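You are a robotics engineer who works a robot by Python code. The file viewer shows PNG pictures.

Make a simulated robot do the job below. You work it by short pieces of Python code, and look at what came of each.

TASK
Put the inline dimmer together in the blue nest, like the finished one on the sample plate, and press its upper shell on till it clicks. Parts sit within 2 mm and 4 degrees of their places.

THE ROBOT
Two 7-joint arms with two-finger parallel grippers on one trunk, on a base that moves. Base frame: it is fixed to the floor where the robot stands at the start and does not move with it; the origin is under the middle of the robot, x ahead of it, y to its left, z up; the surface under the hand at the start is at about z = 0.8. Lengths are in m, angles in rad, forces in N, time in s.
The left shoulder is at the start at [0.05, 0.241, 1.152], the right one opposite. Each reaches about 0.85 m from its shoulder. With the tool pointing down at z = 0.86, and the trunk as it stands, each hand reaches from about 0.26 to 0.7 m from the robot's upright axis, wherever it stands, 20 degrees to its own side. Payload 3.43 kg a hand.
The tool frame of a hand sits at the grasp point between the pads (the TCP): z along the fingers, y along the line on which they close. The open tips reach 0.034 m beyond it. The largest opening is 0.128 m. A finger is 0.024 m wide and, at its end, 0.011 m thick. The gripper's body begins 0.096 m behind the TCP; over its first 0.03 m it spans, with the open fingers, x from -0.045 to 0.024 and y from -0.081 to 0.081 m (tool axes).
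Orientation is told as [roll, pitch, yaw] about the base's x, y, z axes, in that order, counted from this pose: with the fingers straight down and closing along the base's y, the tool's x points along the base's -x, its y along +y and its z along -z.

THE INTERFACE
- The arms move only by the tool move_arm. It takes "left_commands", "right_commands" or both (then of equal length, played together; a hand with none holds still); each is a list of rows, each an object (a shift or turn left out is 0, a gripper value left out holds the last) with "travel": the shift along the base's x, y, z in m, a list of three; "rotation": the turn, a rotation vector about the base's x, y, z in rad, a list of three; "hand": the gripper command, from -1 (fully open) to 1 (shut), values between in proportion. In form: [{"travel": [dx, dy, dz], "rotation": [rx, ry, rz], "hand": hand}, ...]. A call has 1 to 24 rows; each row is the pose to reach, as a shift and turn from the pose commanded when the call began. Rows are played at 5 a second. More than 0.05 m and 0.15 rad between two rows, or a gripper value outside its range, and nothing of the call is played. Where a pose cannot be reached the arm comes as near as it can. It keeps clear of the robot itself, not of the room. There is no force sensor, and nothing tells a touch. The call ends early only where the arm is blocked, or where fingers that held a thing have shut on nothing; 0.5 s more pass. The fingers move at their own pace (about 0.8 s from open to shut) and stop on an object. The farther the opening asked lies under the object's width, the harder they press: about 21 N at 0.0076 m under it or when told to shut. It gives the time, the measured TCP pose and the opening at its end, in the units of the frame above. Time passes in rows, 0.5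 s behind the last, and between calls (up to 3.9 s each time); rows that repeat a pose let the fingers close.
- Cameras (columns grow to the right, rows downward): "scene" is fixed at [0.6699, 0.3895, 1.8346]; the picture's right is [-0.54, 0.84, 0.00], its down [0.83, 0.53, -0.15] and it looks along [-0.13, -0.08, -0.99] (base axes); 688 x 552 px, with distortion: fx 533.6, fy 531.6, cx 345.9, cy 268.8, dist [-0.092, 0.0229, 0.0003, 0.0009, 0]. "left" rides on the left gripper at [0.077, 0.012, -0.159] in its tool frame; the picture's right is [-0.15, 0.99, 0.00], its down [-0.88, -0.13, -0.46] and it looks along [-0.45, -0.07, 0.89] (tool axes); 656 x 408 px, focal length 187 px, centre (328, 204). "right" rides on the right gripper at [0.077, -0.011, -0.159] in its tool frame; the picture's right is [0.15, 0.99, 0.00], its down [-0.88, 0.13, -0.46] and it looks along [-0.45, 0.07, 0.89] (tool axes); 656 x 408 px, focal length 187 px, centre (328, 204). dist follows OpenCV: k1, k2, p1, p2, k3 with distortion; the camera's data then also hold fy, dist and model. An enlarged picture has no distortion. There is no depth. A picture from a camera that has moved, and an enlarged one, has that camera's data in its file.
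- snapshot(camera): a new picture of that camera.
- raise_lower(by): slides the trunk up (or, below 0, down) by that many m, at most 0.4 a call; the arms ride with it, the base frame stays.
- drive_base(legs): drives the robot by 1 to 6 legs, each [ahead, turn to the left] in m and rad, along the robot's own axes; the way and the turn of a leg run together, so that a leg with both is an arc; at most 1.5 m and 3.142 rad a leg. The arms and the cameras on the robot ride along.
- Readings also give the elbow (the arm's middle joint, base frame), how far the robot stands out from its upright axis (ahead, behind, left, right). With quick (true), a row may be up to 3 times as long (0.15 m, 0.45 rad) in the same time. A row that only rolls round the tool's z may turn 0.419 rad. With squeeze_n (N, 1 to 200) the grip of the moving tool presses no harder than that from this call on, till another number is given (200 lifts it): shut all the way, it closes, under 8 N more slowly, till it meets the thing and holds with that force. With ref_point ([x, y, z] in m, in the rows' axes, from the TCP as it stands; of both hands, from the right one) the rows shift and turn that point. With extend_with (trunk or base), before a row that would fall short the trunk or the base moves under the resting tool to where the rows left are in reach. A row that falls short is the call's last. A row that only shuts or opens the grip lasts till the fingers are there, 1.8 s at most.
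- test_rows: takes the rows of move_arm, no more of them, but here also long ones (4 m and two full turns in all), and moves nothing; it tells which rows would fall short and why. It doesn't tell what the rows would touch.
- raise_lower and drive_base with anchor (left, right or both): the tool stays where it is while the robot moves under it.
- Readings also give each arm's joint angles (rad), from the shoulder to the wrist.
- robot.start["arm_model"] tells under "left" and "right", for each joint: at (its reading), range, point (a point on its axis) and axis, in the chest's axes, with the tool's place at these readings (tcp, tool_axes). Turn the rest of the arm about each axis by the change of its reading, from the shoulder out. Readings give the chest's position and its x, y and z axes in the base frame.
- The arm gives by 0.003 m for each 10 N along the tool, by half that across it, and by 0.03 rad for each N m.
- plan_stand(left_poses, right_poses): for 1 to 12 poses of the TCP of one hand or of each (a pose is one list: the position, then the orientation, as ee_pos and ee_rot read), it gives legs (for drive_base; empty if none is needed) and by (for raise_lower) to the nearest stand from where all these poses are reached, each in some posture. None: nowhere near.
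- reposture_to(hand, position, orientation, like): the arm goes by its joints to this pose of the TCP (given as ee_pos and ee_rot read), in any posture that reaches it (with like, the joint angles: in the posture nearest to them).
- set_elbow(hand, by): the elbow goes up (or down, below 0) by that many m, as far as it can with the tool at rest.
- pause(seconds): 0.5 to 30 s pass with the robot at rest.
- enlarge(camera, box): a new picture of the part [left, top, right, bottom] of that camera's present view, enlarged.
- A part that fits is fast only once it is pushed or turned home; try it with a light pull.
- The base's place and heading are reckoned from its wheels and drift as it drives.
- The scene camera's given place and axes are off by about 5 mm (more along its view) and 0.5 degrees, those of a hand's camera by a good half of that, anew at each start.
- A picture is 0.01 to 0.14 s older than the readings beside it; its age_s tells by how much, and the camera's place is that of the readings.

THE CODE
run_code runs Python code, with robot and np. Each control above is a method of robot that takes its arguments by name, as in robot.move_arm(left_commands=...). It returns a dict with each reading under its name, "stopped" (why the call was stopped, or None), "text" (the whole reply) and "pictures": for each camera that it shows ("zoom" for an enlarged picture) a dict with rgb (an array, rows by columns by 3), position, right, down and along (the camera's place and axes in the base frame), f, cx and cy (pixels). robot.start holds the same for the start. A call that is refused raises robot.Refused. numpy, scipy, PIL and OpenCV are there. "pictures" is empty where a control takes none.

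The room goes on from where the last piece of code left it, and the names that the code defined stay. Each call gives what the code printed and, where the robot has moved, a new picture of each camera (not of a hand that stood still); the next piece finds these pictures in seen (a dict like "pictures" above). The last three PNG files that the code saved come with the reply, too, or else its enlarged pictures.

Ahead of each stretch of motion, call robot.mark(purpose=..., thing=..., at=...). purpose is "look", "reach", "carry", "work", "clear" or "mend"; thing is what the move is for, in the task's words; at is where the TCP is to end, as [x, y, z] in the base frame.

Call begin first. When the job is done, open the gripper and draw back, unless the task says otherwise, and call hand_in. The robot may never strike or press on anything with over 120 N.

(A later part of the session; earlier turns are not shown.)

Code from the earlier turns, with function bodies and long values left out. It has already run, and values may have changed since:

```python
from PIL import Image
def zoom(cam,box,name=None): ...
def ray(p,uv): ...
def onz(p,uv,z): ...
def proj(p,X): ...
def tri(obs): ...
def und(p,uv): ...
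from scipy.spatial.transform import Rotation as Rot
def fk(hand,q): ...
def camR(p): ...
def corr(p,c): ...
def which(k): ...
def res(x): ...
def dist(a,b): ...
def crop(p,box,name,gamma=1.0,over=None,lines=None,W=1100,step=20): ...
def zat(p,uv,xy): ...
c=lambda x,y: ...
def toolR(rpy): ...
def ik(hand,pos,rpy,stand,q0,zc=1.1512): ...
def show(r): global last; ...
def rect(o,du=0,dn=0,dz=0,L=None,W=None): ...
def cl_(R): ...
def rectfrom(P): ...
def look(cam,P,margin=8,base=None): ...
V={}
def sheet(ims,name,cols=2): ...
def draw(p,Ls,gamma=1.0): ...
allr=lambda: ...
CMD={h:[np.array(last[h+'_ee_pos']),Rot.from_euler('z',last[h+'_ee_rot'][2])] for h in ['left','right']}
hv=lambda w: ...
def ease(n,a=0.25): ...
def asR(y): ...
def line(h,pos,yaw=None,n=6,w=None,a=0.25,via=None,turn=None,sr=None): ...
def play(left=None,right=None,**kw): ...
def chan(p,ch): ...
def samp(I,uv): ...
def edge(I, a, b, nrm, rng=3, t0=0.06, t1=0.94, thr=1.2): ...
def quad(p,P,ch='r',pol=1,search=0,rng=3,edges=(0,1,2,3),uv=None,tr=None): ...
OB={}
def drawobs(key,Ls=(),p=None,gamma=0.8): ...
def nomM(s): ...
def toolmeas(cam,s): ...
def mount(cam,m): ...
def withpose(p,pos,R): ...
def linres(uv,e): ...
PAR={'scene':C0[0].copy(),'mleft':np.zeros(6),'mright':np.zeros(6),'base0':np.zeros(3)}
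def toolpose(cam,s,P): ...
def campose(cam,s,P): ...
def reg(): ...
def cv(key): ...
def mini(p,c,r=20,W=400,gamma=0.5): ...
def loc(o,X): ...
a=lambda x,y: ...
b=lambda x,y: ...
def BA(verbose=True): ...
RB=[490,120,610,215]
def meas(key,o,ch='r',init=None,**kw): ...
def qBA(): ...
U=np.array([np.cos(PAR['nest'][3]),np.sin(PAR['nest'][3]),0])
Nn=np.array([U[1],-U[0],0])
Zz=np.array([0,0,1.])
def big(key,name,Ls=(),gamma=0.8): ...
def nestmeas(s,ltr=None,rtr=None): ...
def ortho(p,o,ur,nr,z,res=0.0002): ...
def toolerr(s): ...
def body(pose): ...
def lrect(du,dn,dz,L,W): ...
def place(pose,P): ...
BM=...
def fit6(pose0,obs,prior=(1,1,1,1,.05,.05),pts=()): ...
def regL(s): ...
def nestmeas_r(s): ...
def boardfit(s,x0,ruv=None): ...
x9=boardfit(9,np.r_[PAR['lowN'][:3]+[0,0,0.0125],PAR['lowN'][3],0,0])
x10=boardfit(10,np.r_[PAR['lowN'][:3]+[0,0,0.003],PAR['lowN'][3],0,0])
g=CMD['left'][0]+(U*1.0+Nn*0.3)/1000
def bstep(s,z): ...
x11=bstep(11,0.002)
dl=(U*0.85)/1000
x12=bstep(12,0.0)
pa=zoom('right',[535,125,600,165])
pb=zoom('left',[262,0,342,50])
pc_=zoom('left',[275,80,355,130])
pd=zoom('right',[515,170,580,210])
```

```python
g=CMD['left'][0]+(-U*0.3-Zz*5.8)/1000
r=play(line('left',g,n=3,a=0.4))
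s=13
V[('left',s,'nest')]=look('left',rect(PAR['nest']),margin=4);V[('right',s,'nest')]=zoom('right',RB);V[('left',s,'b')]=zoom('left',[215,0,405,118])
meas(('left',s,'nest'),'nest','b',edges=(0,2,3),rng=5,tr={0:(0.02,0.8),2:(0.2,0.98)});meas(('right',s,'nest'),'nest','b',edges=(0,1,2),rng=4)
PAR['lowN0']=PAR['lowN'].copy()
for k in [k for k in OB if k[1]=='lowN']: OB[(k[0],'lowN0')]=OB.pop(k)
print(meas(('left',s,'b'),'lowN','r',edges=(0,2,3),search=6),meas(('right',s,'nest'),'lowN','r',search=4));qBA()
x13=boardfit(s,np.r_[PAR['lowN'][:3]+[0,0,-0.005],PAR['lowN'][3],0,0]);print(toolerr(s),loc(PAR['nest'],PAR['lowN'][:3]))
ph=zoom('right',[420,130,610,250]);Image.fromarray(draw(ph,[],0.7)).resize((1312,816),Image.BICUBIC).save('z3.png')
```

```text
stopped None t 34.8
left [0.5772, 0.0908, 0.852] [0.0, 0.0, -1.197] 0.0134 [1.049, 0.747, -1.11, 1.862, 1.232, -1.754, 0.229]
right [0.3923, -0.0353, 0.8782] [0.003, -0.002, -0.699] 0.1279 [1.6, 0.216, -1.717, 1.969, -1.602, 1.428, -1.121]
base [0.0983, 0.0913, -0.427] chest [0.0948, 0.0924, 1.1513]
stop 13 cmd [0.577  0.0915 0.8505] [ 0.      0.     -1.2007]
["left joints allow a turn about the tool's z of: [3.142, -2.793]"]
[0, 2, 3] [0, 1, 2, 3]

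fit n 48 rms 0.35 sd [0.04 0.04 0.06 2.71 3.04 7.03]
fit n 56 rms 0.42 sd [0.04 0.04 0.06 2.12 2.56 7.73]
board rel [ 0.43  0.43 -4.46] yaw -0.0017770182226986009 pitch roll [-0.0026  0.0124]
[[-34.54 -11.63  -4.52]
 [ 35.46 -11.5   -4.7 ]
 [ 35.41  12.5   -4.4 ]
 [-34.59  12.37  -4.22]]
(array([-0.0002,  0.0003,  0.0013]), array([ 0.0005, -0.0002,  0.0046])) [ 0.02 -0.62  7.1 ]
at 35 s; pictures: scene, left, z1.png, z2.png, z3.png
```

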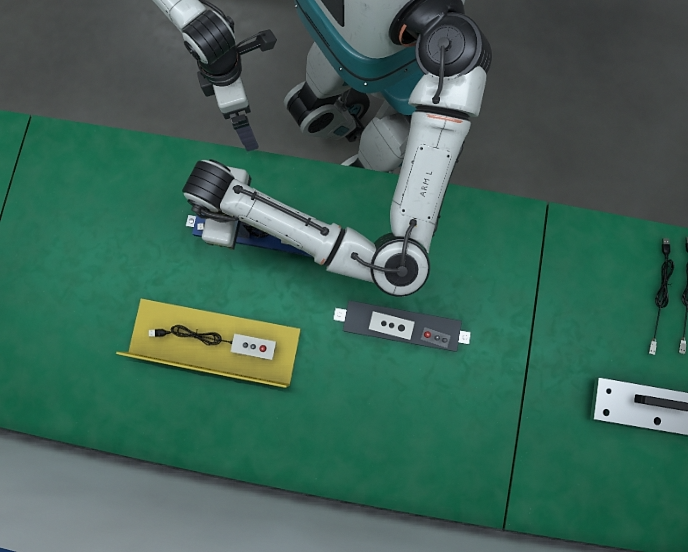

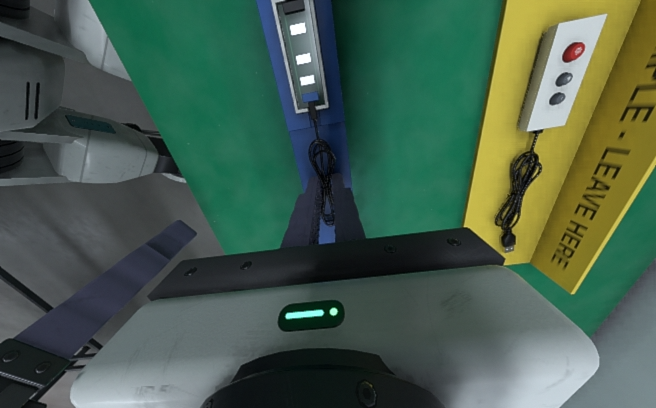

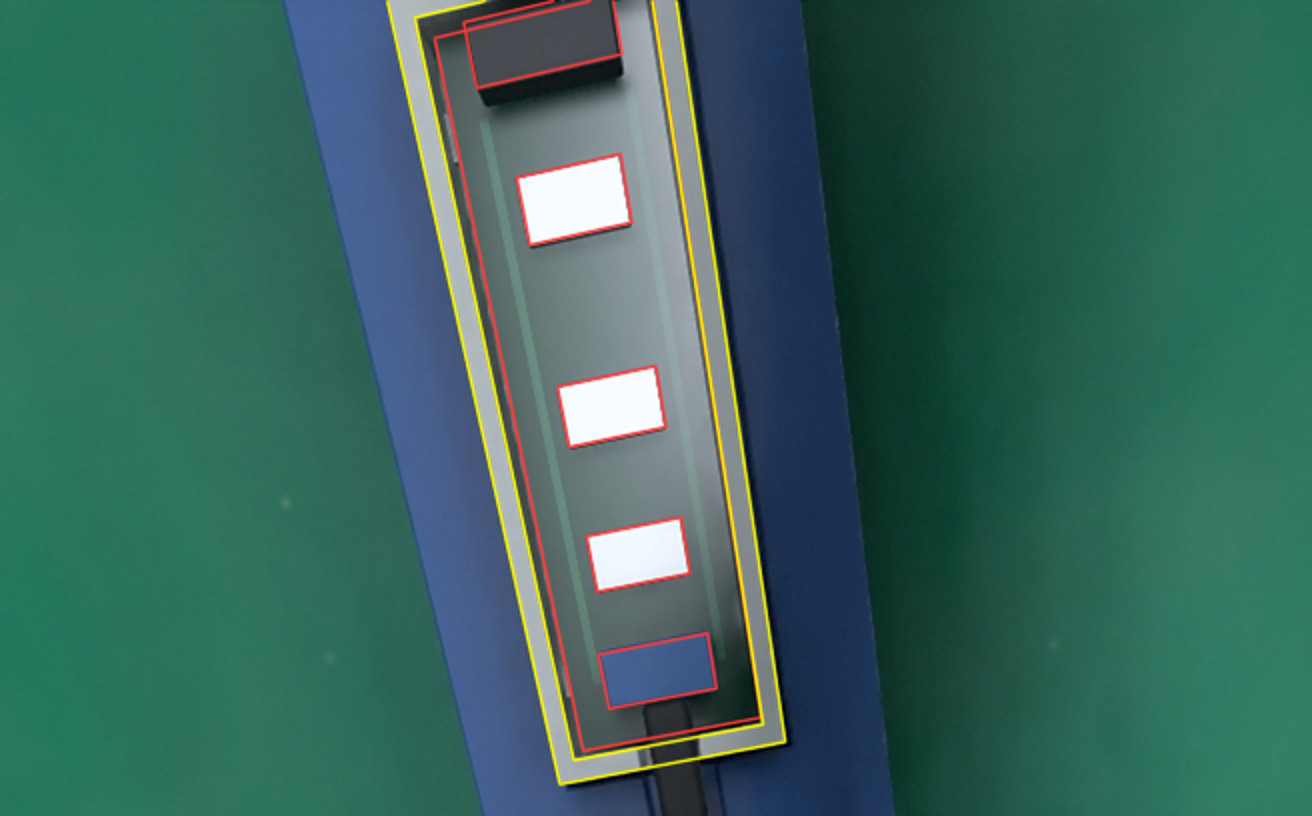

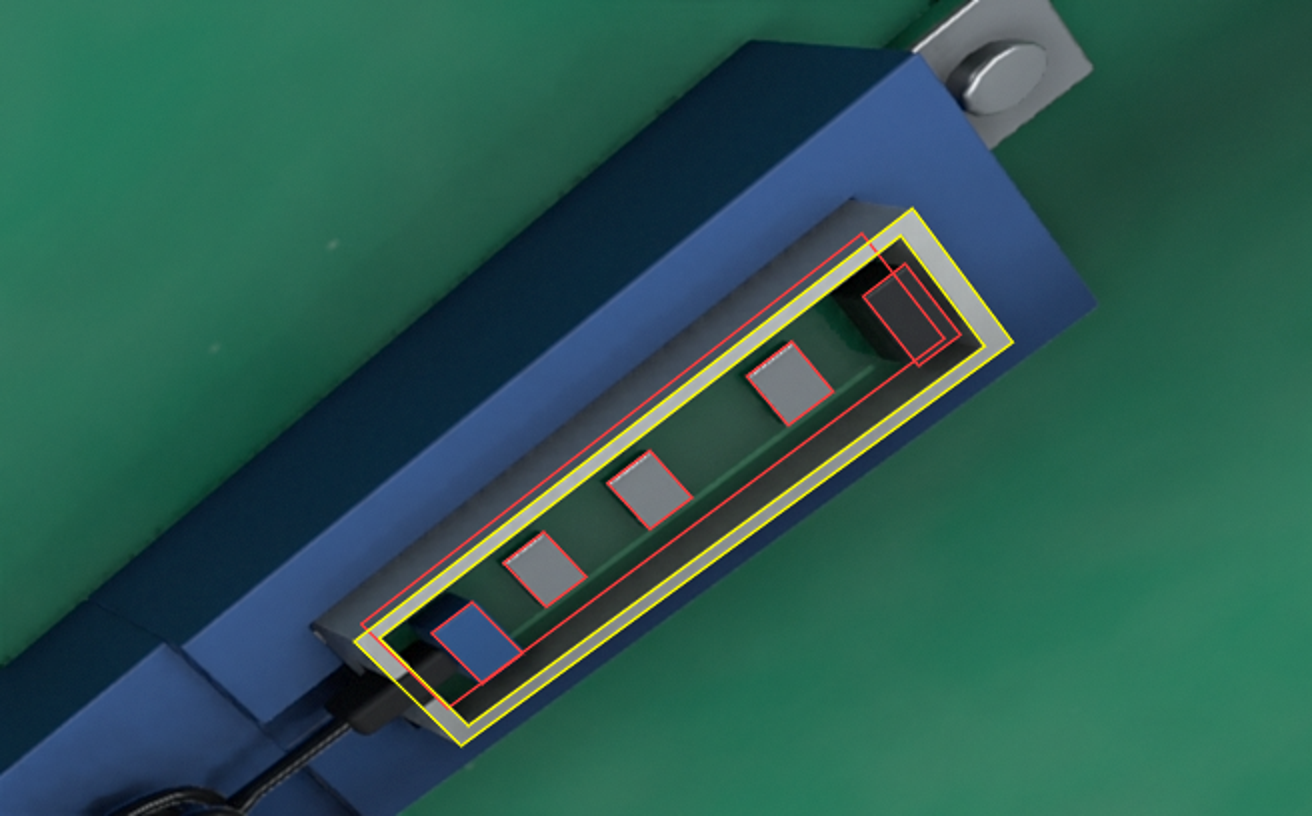

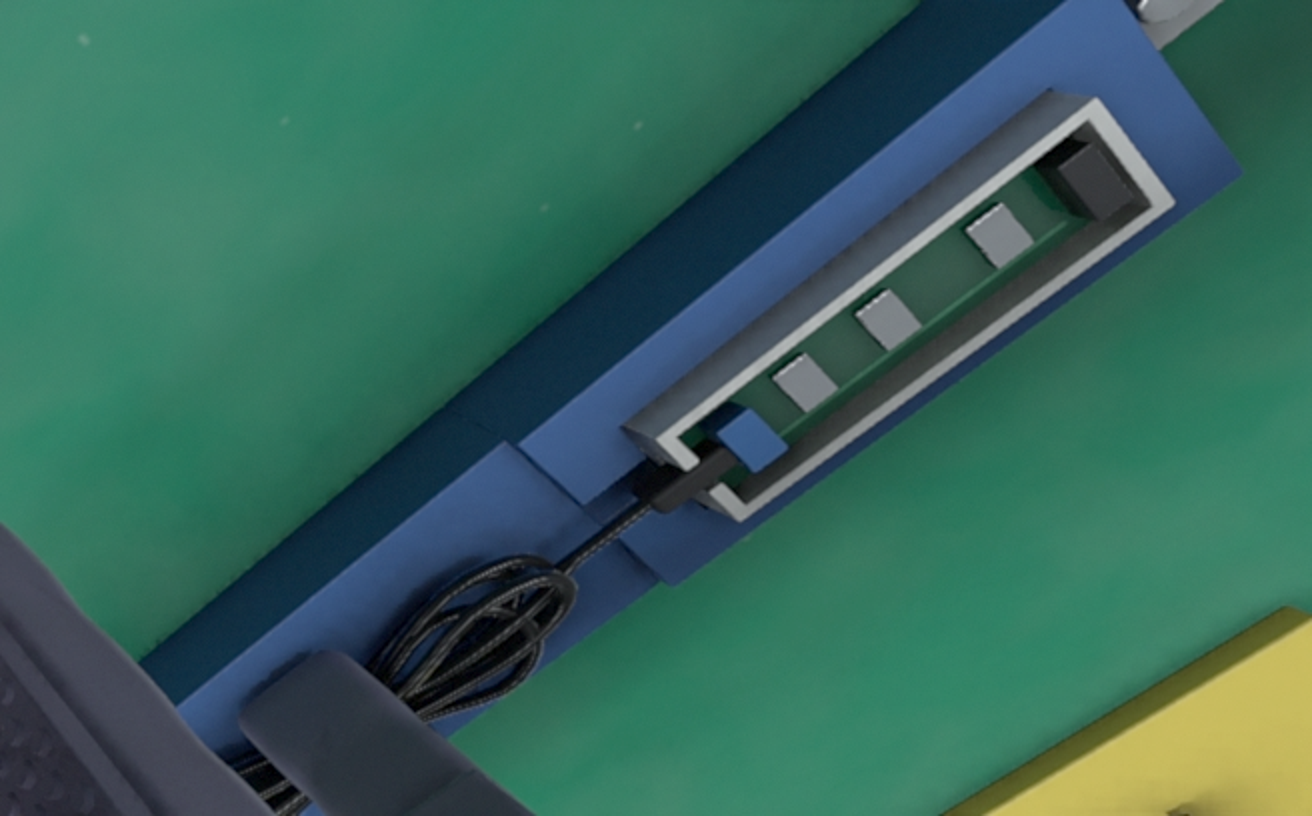

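```python
p0=CMD['left'][0].copy()
robot.mark(purpose='clear',thing='circuit board with cable',at=p0.tolist())
r=play([{'hand':hv(0.040)}])
s=14
V[('left',s,'nest')]=look('left',rect(PAR['nest']),margin=4);V[('right',s,'nest')]=zoom('right',RB);V[('left',s,'b')]=zoom('left',[215,0,405,118])
meas(('left',s,'nest'),'nest','b',edges=(0,2,3),rng=5,tr={0:(0.02,0.8),2:(0.2,0.98)});meas(('right',s,'nest'),'nest','b',edges=(0,1,2),rng=4)
def newlow(old):
    PAR[old]=PAR['lowN'].copy()
    for k in [k for k in OB if k[1]=='lowN']: OB[(k[0],old)]=OB.pop(k)
newlow('low13')
print(meas(('left',s,'b'),'lowN','r',edges=(0,2,3),search=6),meas(('right',s,'nest'),'lowN','r',search=4));qBA()
x14=boardfit(s,np.r_[PAR['lowN'][:3]+[0,0,-0.005],PAR['lowN'][3],0,0]);print(loc(PAR['nest'],PAR['lowN'][:3]))
assert loc(PAR['lowN'],place(x14,BM['out']))[:,2].max()<-4.0
print(PAR['key'])
g=rect(PAR['key'],du=0.0093,dn=-0.0002).mean(0);g[2]=0.872
robot.mark(purpose='reach',thing='keypad',at=[g[0],g[1],0.849])
rows=line('left',g,turn=PAR['key'][3]+1.2007,n=24,a=0.2,via=[p0+[0,0,0.09],g+[0,0,0.05]],sr=ease(24,0.14))
r=play(rows)
V[('right',15,'nest')]=zoom('right',RB);V[('scene',0,'n15')]=zoom('scene',[265,208,345,272])
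V[('left',15,'key')]=look('left',rect(PAR['key']),margin=4);V[('left',15,'up')]=look('left',rect(PAR['up']),margin=4)
big(('right',15,'nest'),'z1.png');big(('left',15,'key'),'z2.png',[cl_(rect(PAR['key']))]);Image.fromarray(zoom('scene',[180,180,350,290])['rgb']).save('z3.png')
```

```text
stopped None t 35.6
left [0.5758, 0.0908, 0.8509] [0.0, 0.0, -1.197] 0.0395 [1.047, 0.745, -1.112, 1.864, 1.23, -1.754, 0.232]
right [0.3923, -0.0353, 0.878] [0.003, -0.002, -0.699] 0.1279 [1.6, 0.216, -1.717, 1.969, -1.602, 1.428, -1.121]
base [0.0983, 0.0913, -0.427] chest [0.0949, 0.0923, 1.1512]
stop 14 cmd [0.577  0.0915 0.8505] [ 0.      0.     -1.2007]
["left joints allow a turn about the tool's z of: [3.142, -2.793]"]
[0, 2, 3] [0, 1, 2, 3]

fit n 48 rms 0.35 sd [0.04 0.04 0.06 2.64 3.04 7.16]
fit n 56 rms 0.41 sd [0.04 0.03 0.06 2.04 2.53 8.01]
board rel [ 0.14 -0.16 -4.77] yaw -0.0017020737314079604 pitch roll [-0.0047  0.0152]
[[-34.84 -12.22  -4.79]
 [ 35.16 -12.1   -5.12]
 [ 35.12  11.89  -4.76]
 [-34.87  11.77  -4.42]]
[ 0.06 -0.62  7.08]
[0.5538 0.5145 0.8123 1.8245 0.0522 0.0242]
stopped None t 40.7
left [0.5516, 0.5241, 0.8736] [0.0, 0.003, 1.83] 0.0395 [0.808, 2.023, -1.255, 1.885, 1.77, -1.112, 2.126]
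right [0.3923, -0.0353, 0.8781] [0.003, -0.002, -0.699] 0.1279 [1.599, 0.216, -1.719, 1.967, -1.604, 1.426, -1.121]
base [0.0983, 0.0913, -0.427] chest [0.094, 0.093, 1.1521]
stop 15 cmd [0.5512 0.5235 0.872 ] [0.     0.     1.8245]
["left joints allow a turn about the tool's z of: [5.061, -0.873]"]
at 41 s; pictures: scene, left, z1.png, z2.png, z3.png
```

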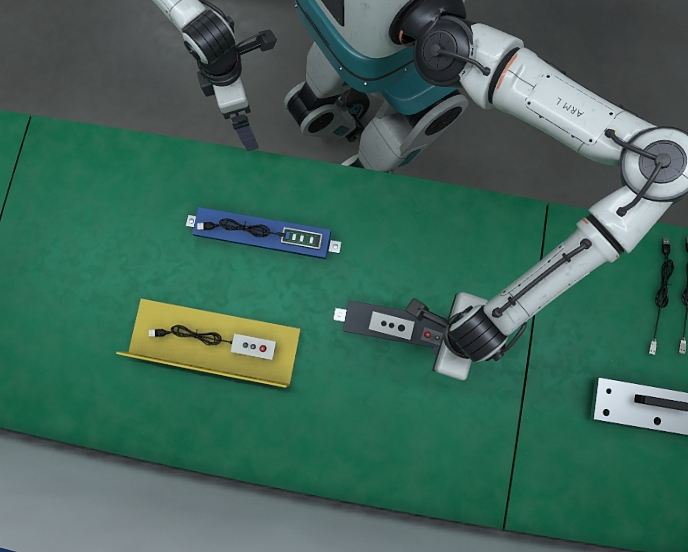

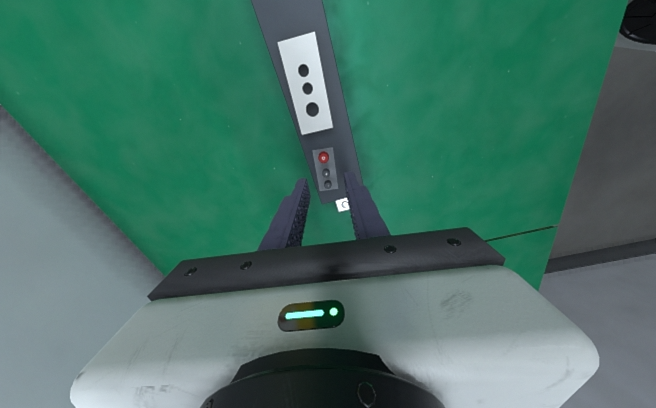

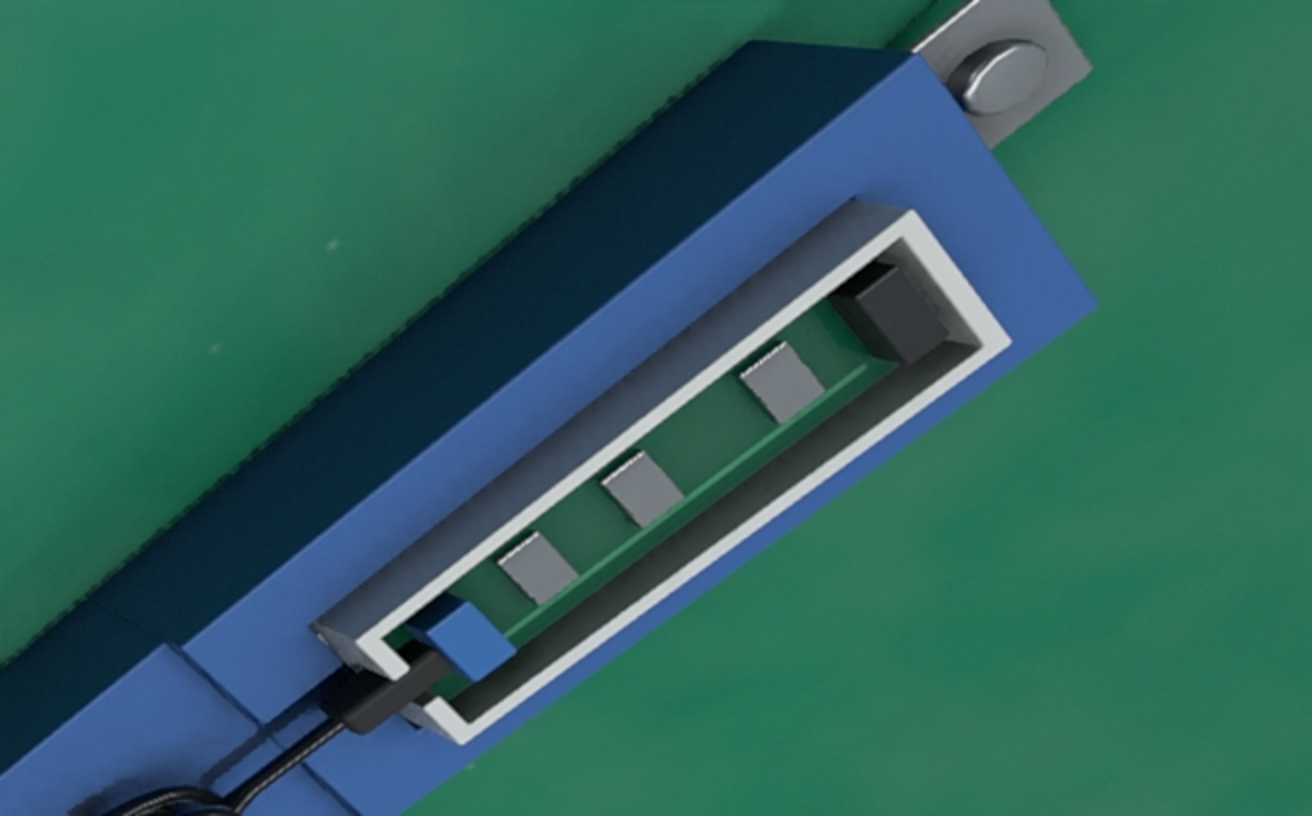

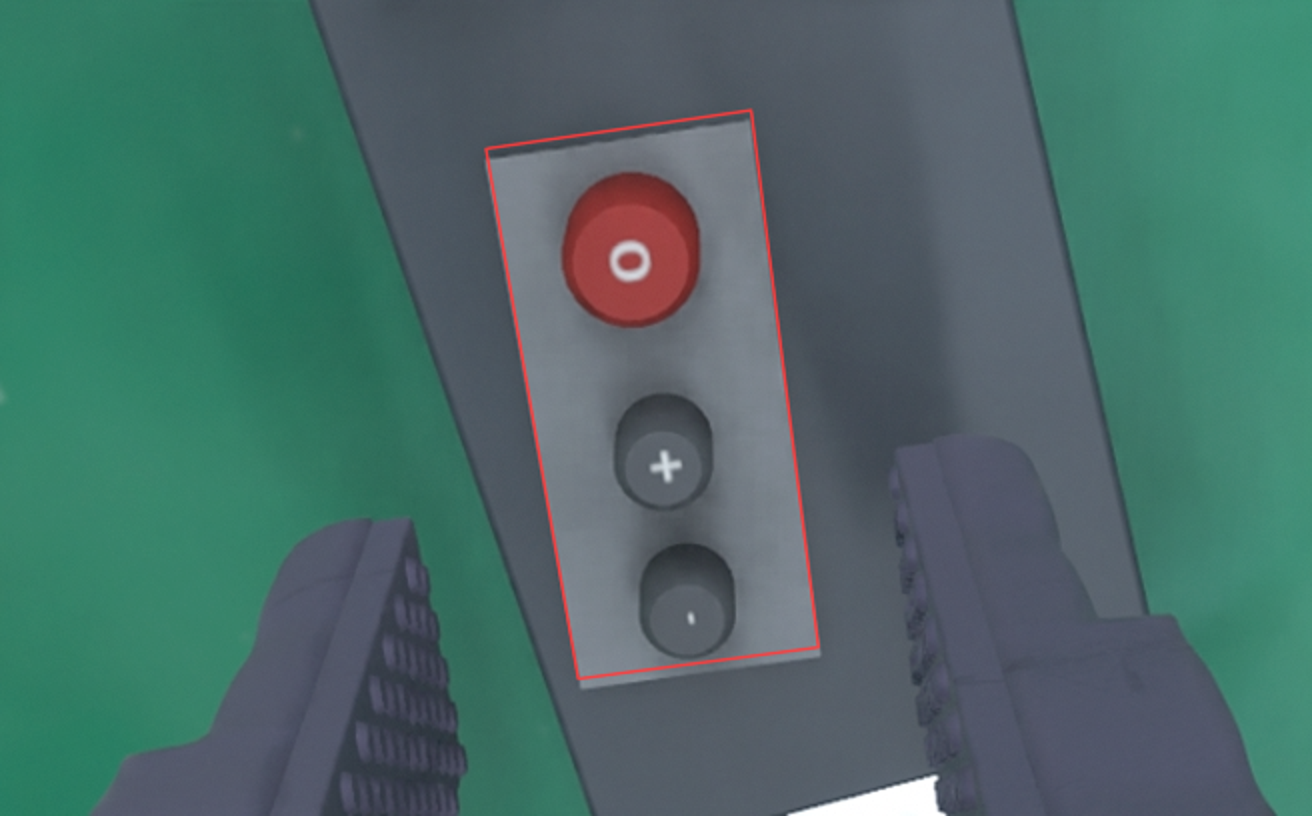

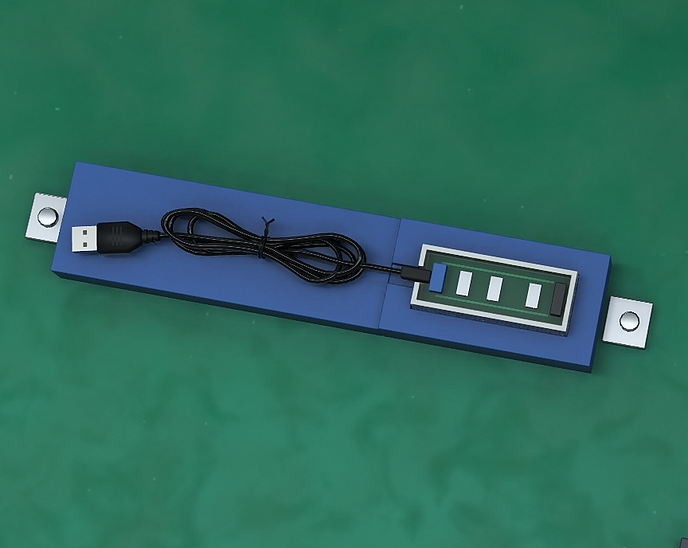

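```python
for k in ['key','up']: print(meas(('left',15,k),k,search=10))
meas(('right',15,'nest'),'nest','b',edges=(0,1,2),rng=4);meas(('right',15,'nest'),'lowN','r',search=4);meas(('scene',0,'n15'),'lowN','r',search=4)
qBA();e=toolerr(15);print(e,PAR['key'],PAR['up'])
g=rect(PAR['key'],du=0.0093,dn=-0.0001).mean(0)+[0,0,0.037]-e[0];print(g)
robot.mark(purpose='reach',thing='keypad',at=g.tolist())
rows=line('left',g,PAR['key'][3]-e[1][2],n=4,a=0.4,w=0.026);rows.append(dict(rows[-1],hand=1))
r=play(rows,squeeze_n=12)
V[('left',16,'key')]=look('left',rect(PAR['key']),margin=4);V[('left',16,'up')]=look('left',rect(PAR['up']),margin=4)
print(meas(('left',16,'up'),'up',search=10));qBA();print(toolerr(16))
big(('left',16,'key'),'z2.png',[cl_(rect(PAR['key']))])
```

```text
[0, 1, 2, 3]
[0, 1, 2, 3]
('left', 15, 'up') up [0, 1, 2, 3] [-1.3 -0.3 -0.1  0.3  0.4  1.2 -0.2  0.3]
(array([0.0002, 0.    , 0.0016]), array([-0.0033, -0.0003,  0.0038])) [0.5537 0.5146 0.8126 1.8251 0.0522 0.0242] [0.5803 0.4318 0.8188 1.8919 0.0809 0.0348]
[0.5511 0.5236 0.848 ]
stopped None t 43.0
left [0.5508, 0.5243, 0.8485] [0.004, 0.003, 1.82] 0.0082 [0.789, 1.988, -1.307, 1.866, 1.745, -1.047, 2.124]
right [0.3924, -0.0354, 0.8781] [0.003, -0.002, -0.699] 0.1279 [1.599, 0.216, -1.719, 1.967, -1.604, 1.426, -1.121]
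base [0.0983, 0.0913, -0.427] chest [0.0941, 0.093, 1.1521]
stop 16 cmd [0.5511 0.5236 0.848 ] [0.     0.     1.8213]
["left joints allow a turn about the tool's z of: [5.061, -0.873]"]
[0, 1, 2, 3]
('left', 15, 'up') up [0, 1, 2, 3] [-1.3 -0.3 -0.1  0.3  0.5  1.2 -0.3  0.3]
(array([-0.0003,  0.0011,  0.0002]), array([-0.0045,  0.0026, -0.0001]))
at 43 s; pictures: scene, left, z2.png
```

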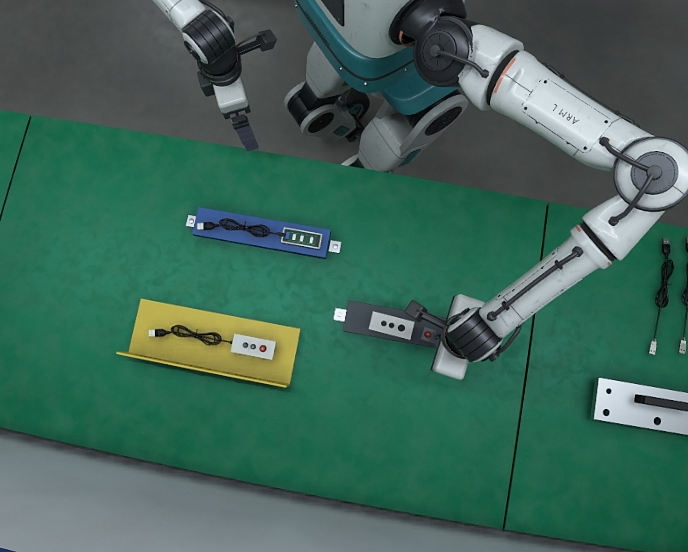

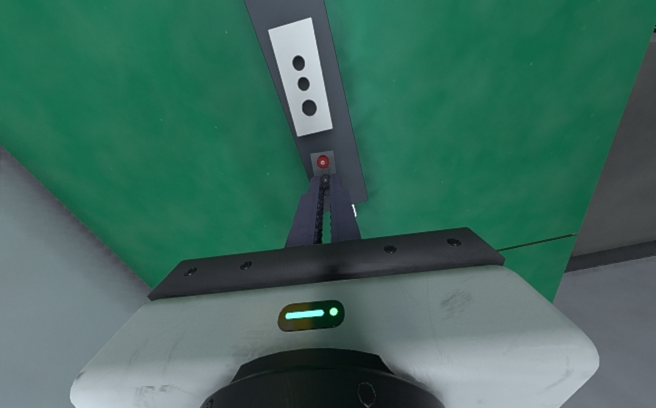

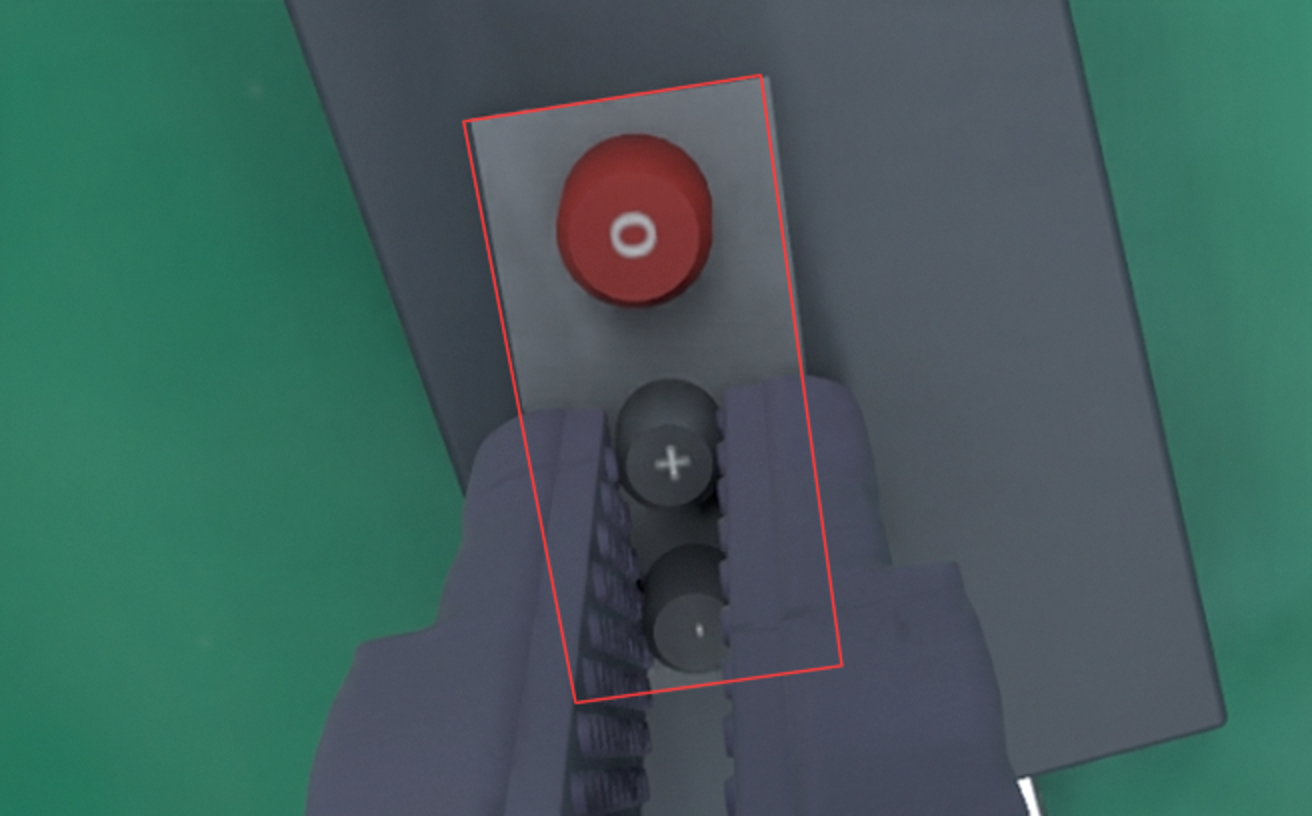

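```python
KM=lrect(0,0,0,52.2,24.1);KB={'red':np.array([17.2,0,8.9])/1000,'plus':np.array([-1.8,0,8.9])/1000,'minus':np.array([-16.9,0,8.9])/1000}
p=cv(('left',16,'key'));x0=np.r_[PAR['key'][:3],PAR['key'][3]+np.pi,0,0]
x16=fit6(x0,[(p,KM,quad(p,place(x0,KM),'r',edges=(0,1,2),search=5,tr={0:(0.6,0.98),2:(0.02,0.4)}))],prior=(1,1,.0003,1,.003,.003),pts=[(p,KB['red'],(633.5/2,234.5/2)),(p,KB['plus'],(672/2,463/2)),(p,KB['minus'],(699/2,630/2))])
pt,Rt=toolpose('left',16,PAR);dyaw=PAR['lowN'][3]-x16[3];off=Rot.from_euler('z',dyaw).apply(x16[:3]-pt);print(x16,off,dyaw)
g=PAR['lowN'][:3]+U*0.0021+Zz*0.0055-off-np.array([-0.0002,0.0002,0.0008]);print(g)
p0=CMD['left'][0].copy()
robot.mark(purpose='carry',thing='keypad',at=[g[0],g[1],g[2]-0.007])
r=play(line('left',g,turn=dyaw-0.002,n=24,a=0.2,via=[p0+[0,0,0.075],g+[0,0,0.06]],sr=ease(24,0.15)))
def nview(s):
    V[('left',s,'nest')]=look('left',rect(PAR['nest']),margin=4);V[('right',s,'nest')]=zoom('right',RB)
    nestmeas(s)
nview(17)
big(('left',17,'nest'),'z1.png');big(('right',17,'nest'),'z2.png')
```

```text
fit n 12 rms 0.28 sd [0.05 0.09 0.24 2.53 2.87 2.86]
[ 0.5532  0.5145  0.8127  4.9648  0.     -0.0004] [-0.0038  0.0098 -0.0355] -2.999694876827527
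[0.5361 0.1887 0.8663]
stopped None t 48.1
left [0.5363, 0.1887, 0.867] [0.0, -0.002, -1.18] 0.0082 [0.911, 1.094, -0.99, 2.185, 1.323, -1.714, 0.236]
right [0.3924, -0.0355, 0.878] [0.003, -0.002, -0.699] 0.1279 [1.599, 0.216, -1.719, 1.967, -1.604, 1.426, -1.121]
base [0.0983, 0.0913, -0.427] chest [0.0942, 0.0929, 1.1521]
stop 17 cmd [0.5361 0.1887 0.8663] [ 0.      0.     -1.1804]
["left joints allow a turn about the tool's z of: [3.142, -2.793]"]
at 48 s; pictures: scene, left, z1.png, z2.png
```

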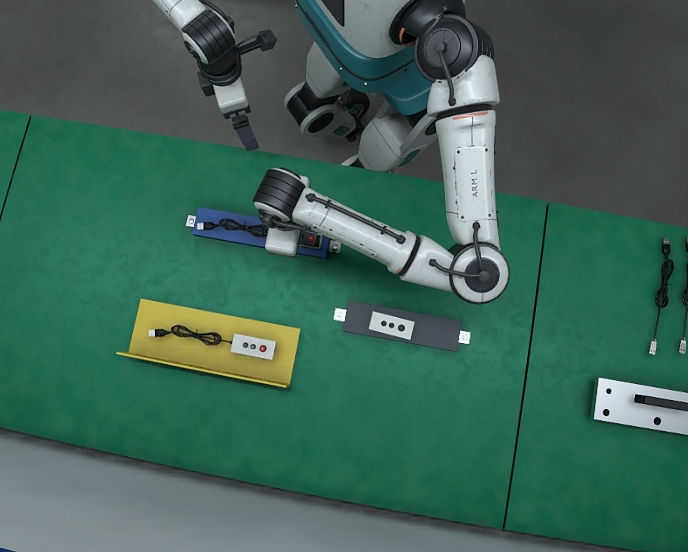

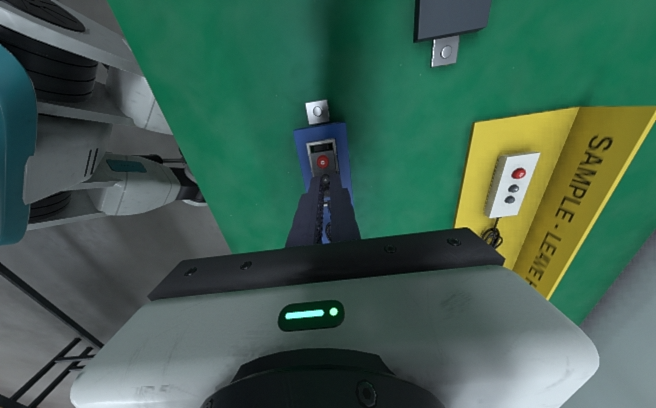

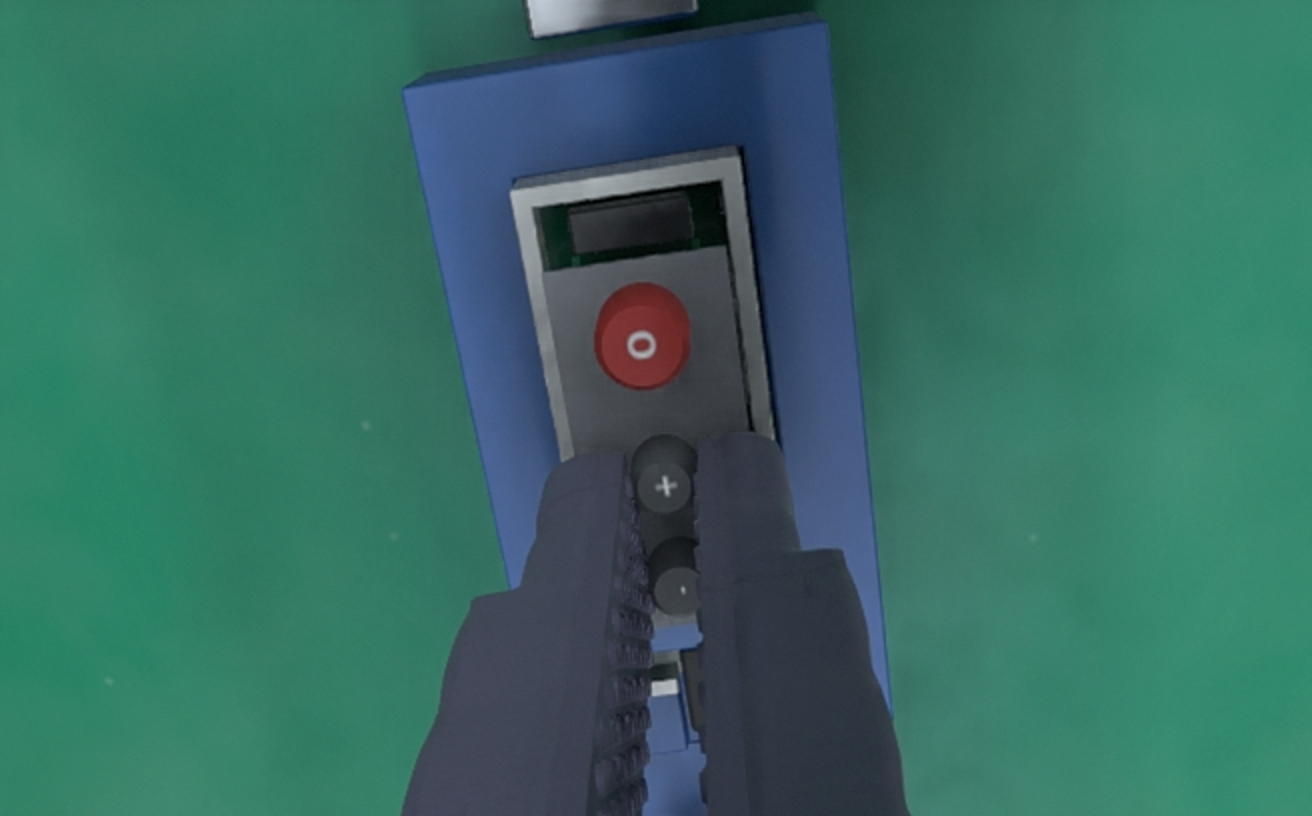

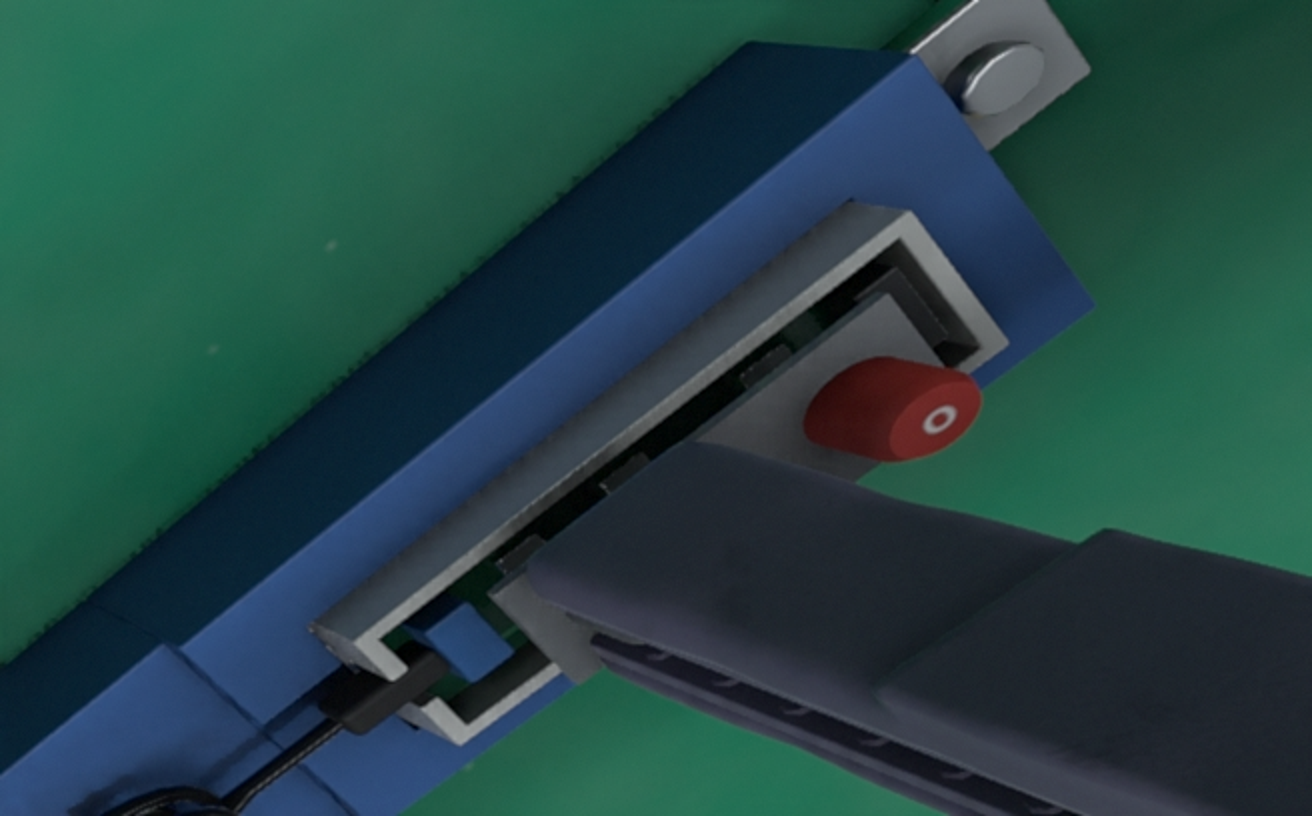

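```python
def blob(p,uv,r):
    I=chan(p,'g');c=np.array(uv,float)
    for it in range(4):
        yy,xx=np.mgrid[:I.shape[0],:I.shape[1]]+0.5;m=(xx-c[0])**2+(yy-c[1])**2<r*r
        w=np.clip(I-(np.median(I[m])*0.6+I[m].max()*0.4),0,None)*m;c=np.array([(w*xx).sum(),(w*yy).sum()])/w.sum()
    return c
def keyfit(s,z,red=True):
    kl,kr=('left',s,'nest'),('right',s,'nest')
    print(meas(kl,'lowN','r',edges=(0,1,2),search=5,rng=2,tr={0:(0.55,0.98),2:(0.02,0.45)}),meas(kr,'lowN','r',edges=(1,2),rng=2));qBA()
    p,q=cv(kl),cv(kr);x=np.r_[PAR['lowN'][:3]+U*0.0021+Zz*z,PAR['lowN'][3],0,0]
    pts=[(p,KB['red'],blob(p,proj(p,place(x,[KB['red']]))[0],13)),(p,KB['plus'],blob(p,proj(p,place(x,[KB['plus']]))[0],9)),(q,KB['red'],blob(q,proj(q,place(x,[KB['red']]))[0],12))]
    x=fit6(x,[],prior=(1,1,1,.02,.002,.002),pts=pts)
    pts.append((p,KB['minus']+[0,0.0003,0],blob(p,proj(p,place(x,[KB['minus']]))[0],6)))
    obs=[(p,KM,quad(p,place(x,KM),'r',edges=(1,2),rng=2,tr={2:(0.02,0.42)})),(q,KM,quad(q,place(x,KM),'r',edges=(0,1,3),rng=2.5,tr={0:(0.55,0.98),1:(0.03,0.5)}))]
    x=fit6(x,obs,pts=pts)
    Ls=[cl_(place(x,KM)),(cl_(rect(PAR['lowN'],L=.071,W=.025)),(255,255,0))]
    big(kl,'z1.png',Ls);big(kr,'z2.png',Ls)
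    print('key rel',loc(PAR['lowN'],x[:3]),'yaw',x[3]-PAR['lowN'][3],'pitch roll',x[4:]);print(loc(PAR['lowN'],place(x,KM)),toolerr(s));return x
x17=keyfit(17,0.0055)
```

```text
[0, 1, 2] []
('left', 15, 'up') up [0, 1, 2, 3] [-1.3 -0.3 -0.1  0.3  0.5  1.2 -0.3  0.3]
fit n 6 rms 0.1 sd [0.11 0.08 0.11 8.41 1.99 2.  ]
fit n 18 rms 0.32 sd [ 0.09  0.06  0.13  4.1   5.79 10.86]
key rel [ 2.02 -0.39  5.31] yaw -0.002534961696581295 pitch roll [ 0.0029 -0.0098]
[[-24.05 -12.51   5.35]
 [ 28.15 -12.37   5.5 ]
 [ 28.09  11.73   5.27]
 [-24.11  11.59   5.11]] (array([-0.0003, -0.    , -0.0002]), array([-0.0011, -0.0012,  0.0012]))
at 48 s; pictures: z1.png, z2.png
```

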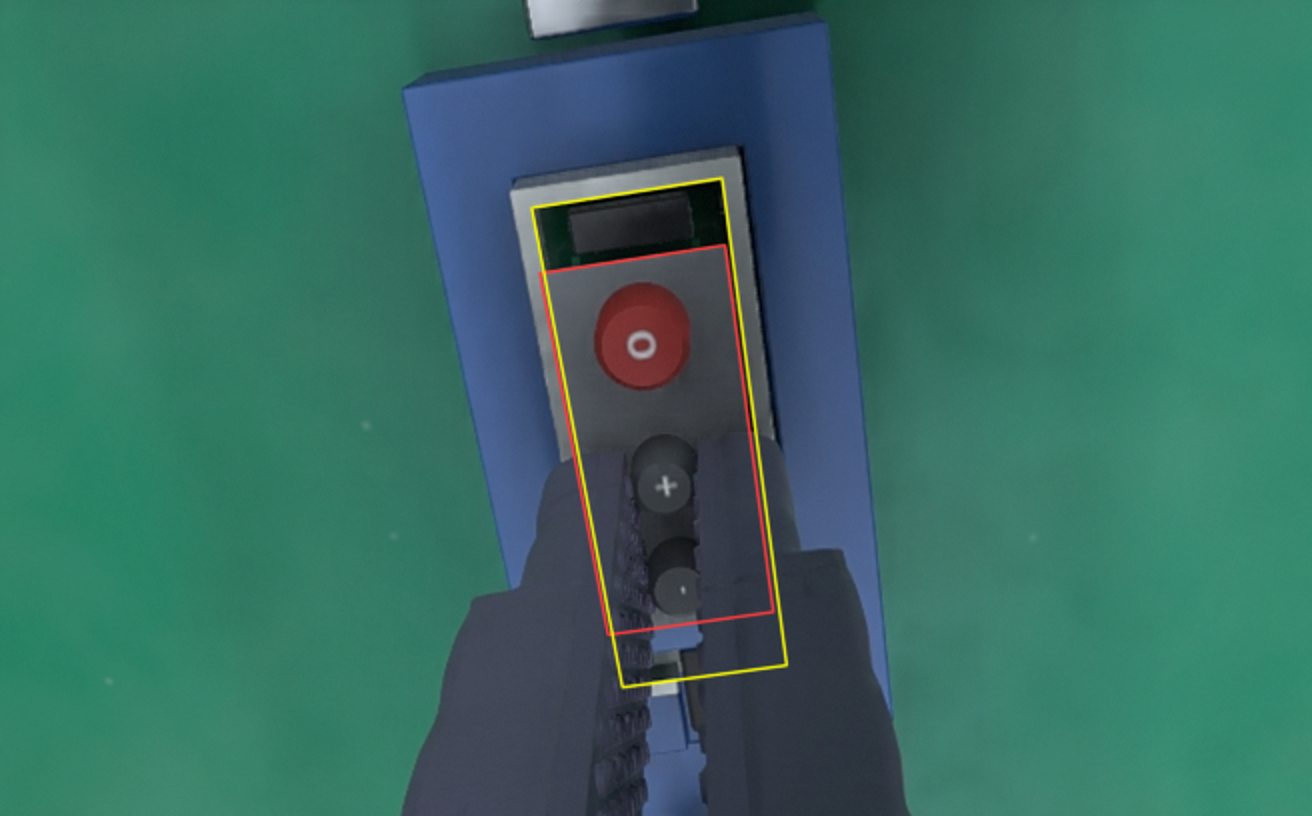

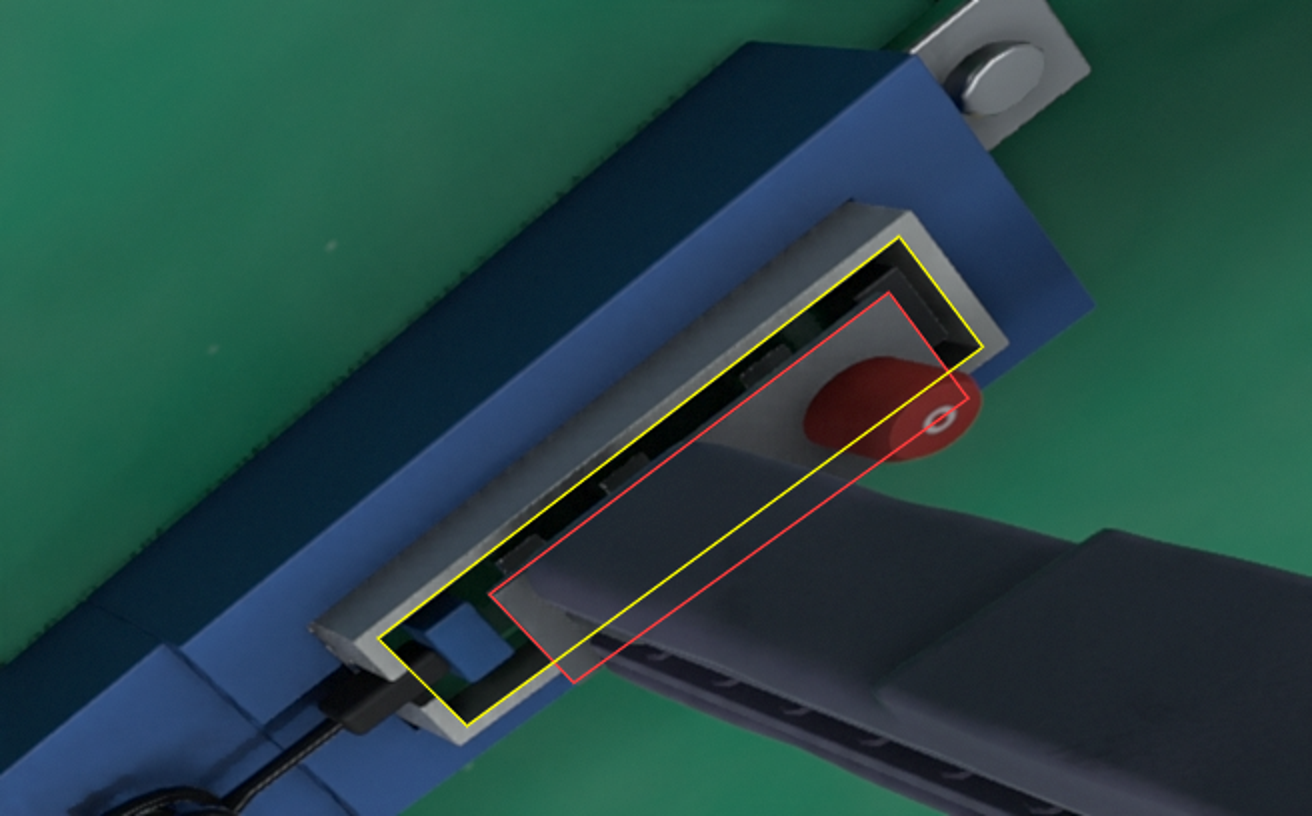

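```python
g=CMD['left'][0]+(Nn*0.35-Zz*4.9)/1000
r=play(line('left',g,n=3,a=0.4,via=[np.r_[g[:2],CMD['left'][0][2]-0.001]]))
nview(18);x18=keyfit(18,0.0006)
```

```text
stopped None t 49.0
left [0.5367, 0.1887, 0.863] [0.0, -0.002, -1.179] 0.0082 [0.929, 1.105, -1.026, 2.183, 1.321, -1.689, 0.239]
right [0.3924, -0.0353, 0.8782] [0.003, -0.002, -0.699] 0.1279 [1.6, 0.216, -1.717, 1.969, -1.602, 1.428, -1.121]
base [0.0983, 0.0913, -0.427] chest [0.094, 0.0923, 1.1507]
stop 18 cmd [0.5365 0.1889 0.8614] [ 0.      0.     -1.1804]
["left joints allow a turn about the tool's z of: [3.142, -2.793]"]
[0, 1, 2] [1, 2]
('left', 15, 'up') up [0, 1, 2, 3] [-1.3 -0.3 -0.1  0.3  0.4  1.2 -0.3  0.3]
fit n 6 rms 0.15 sd [0.11 0.08 0.12 8.76 2.   2.  ]
fit n 18 rms 0.35 sd [ 0.09  0.06  0.14  4.46  6.2  11.25]
key rel [ 1.74 -0.21  1.19] yaw -0.0020332005297378775 pitch roll [ 0.004  -0.0212]
[[-24.34 -12.31   1.34]
 [ 27.86 -12.2    1.55]
 [ 27.82  11.89   1.04]
 [-24.38  11.78   0.83]] (array([-0.0003, -0.0002,  0.001 ]), array([-0.0013, -0.0008,  0.0026]))
at 49 s; pictures: scene, left, z1.png, z2.png
```

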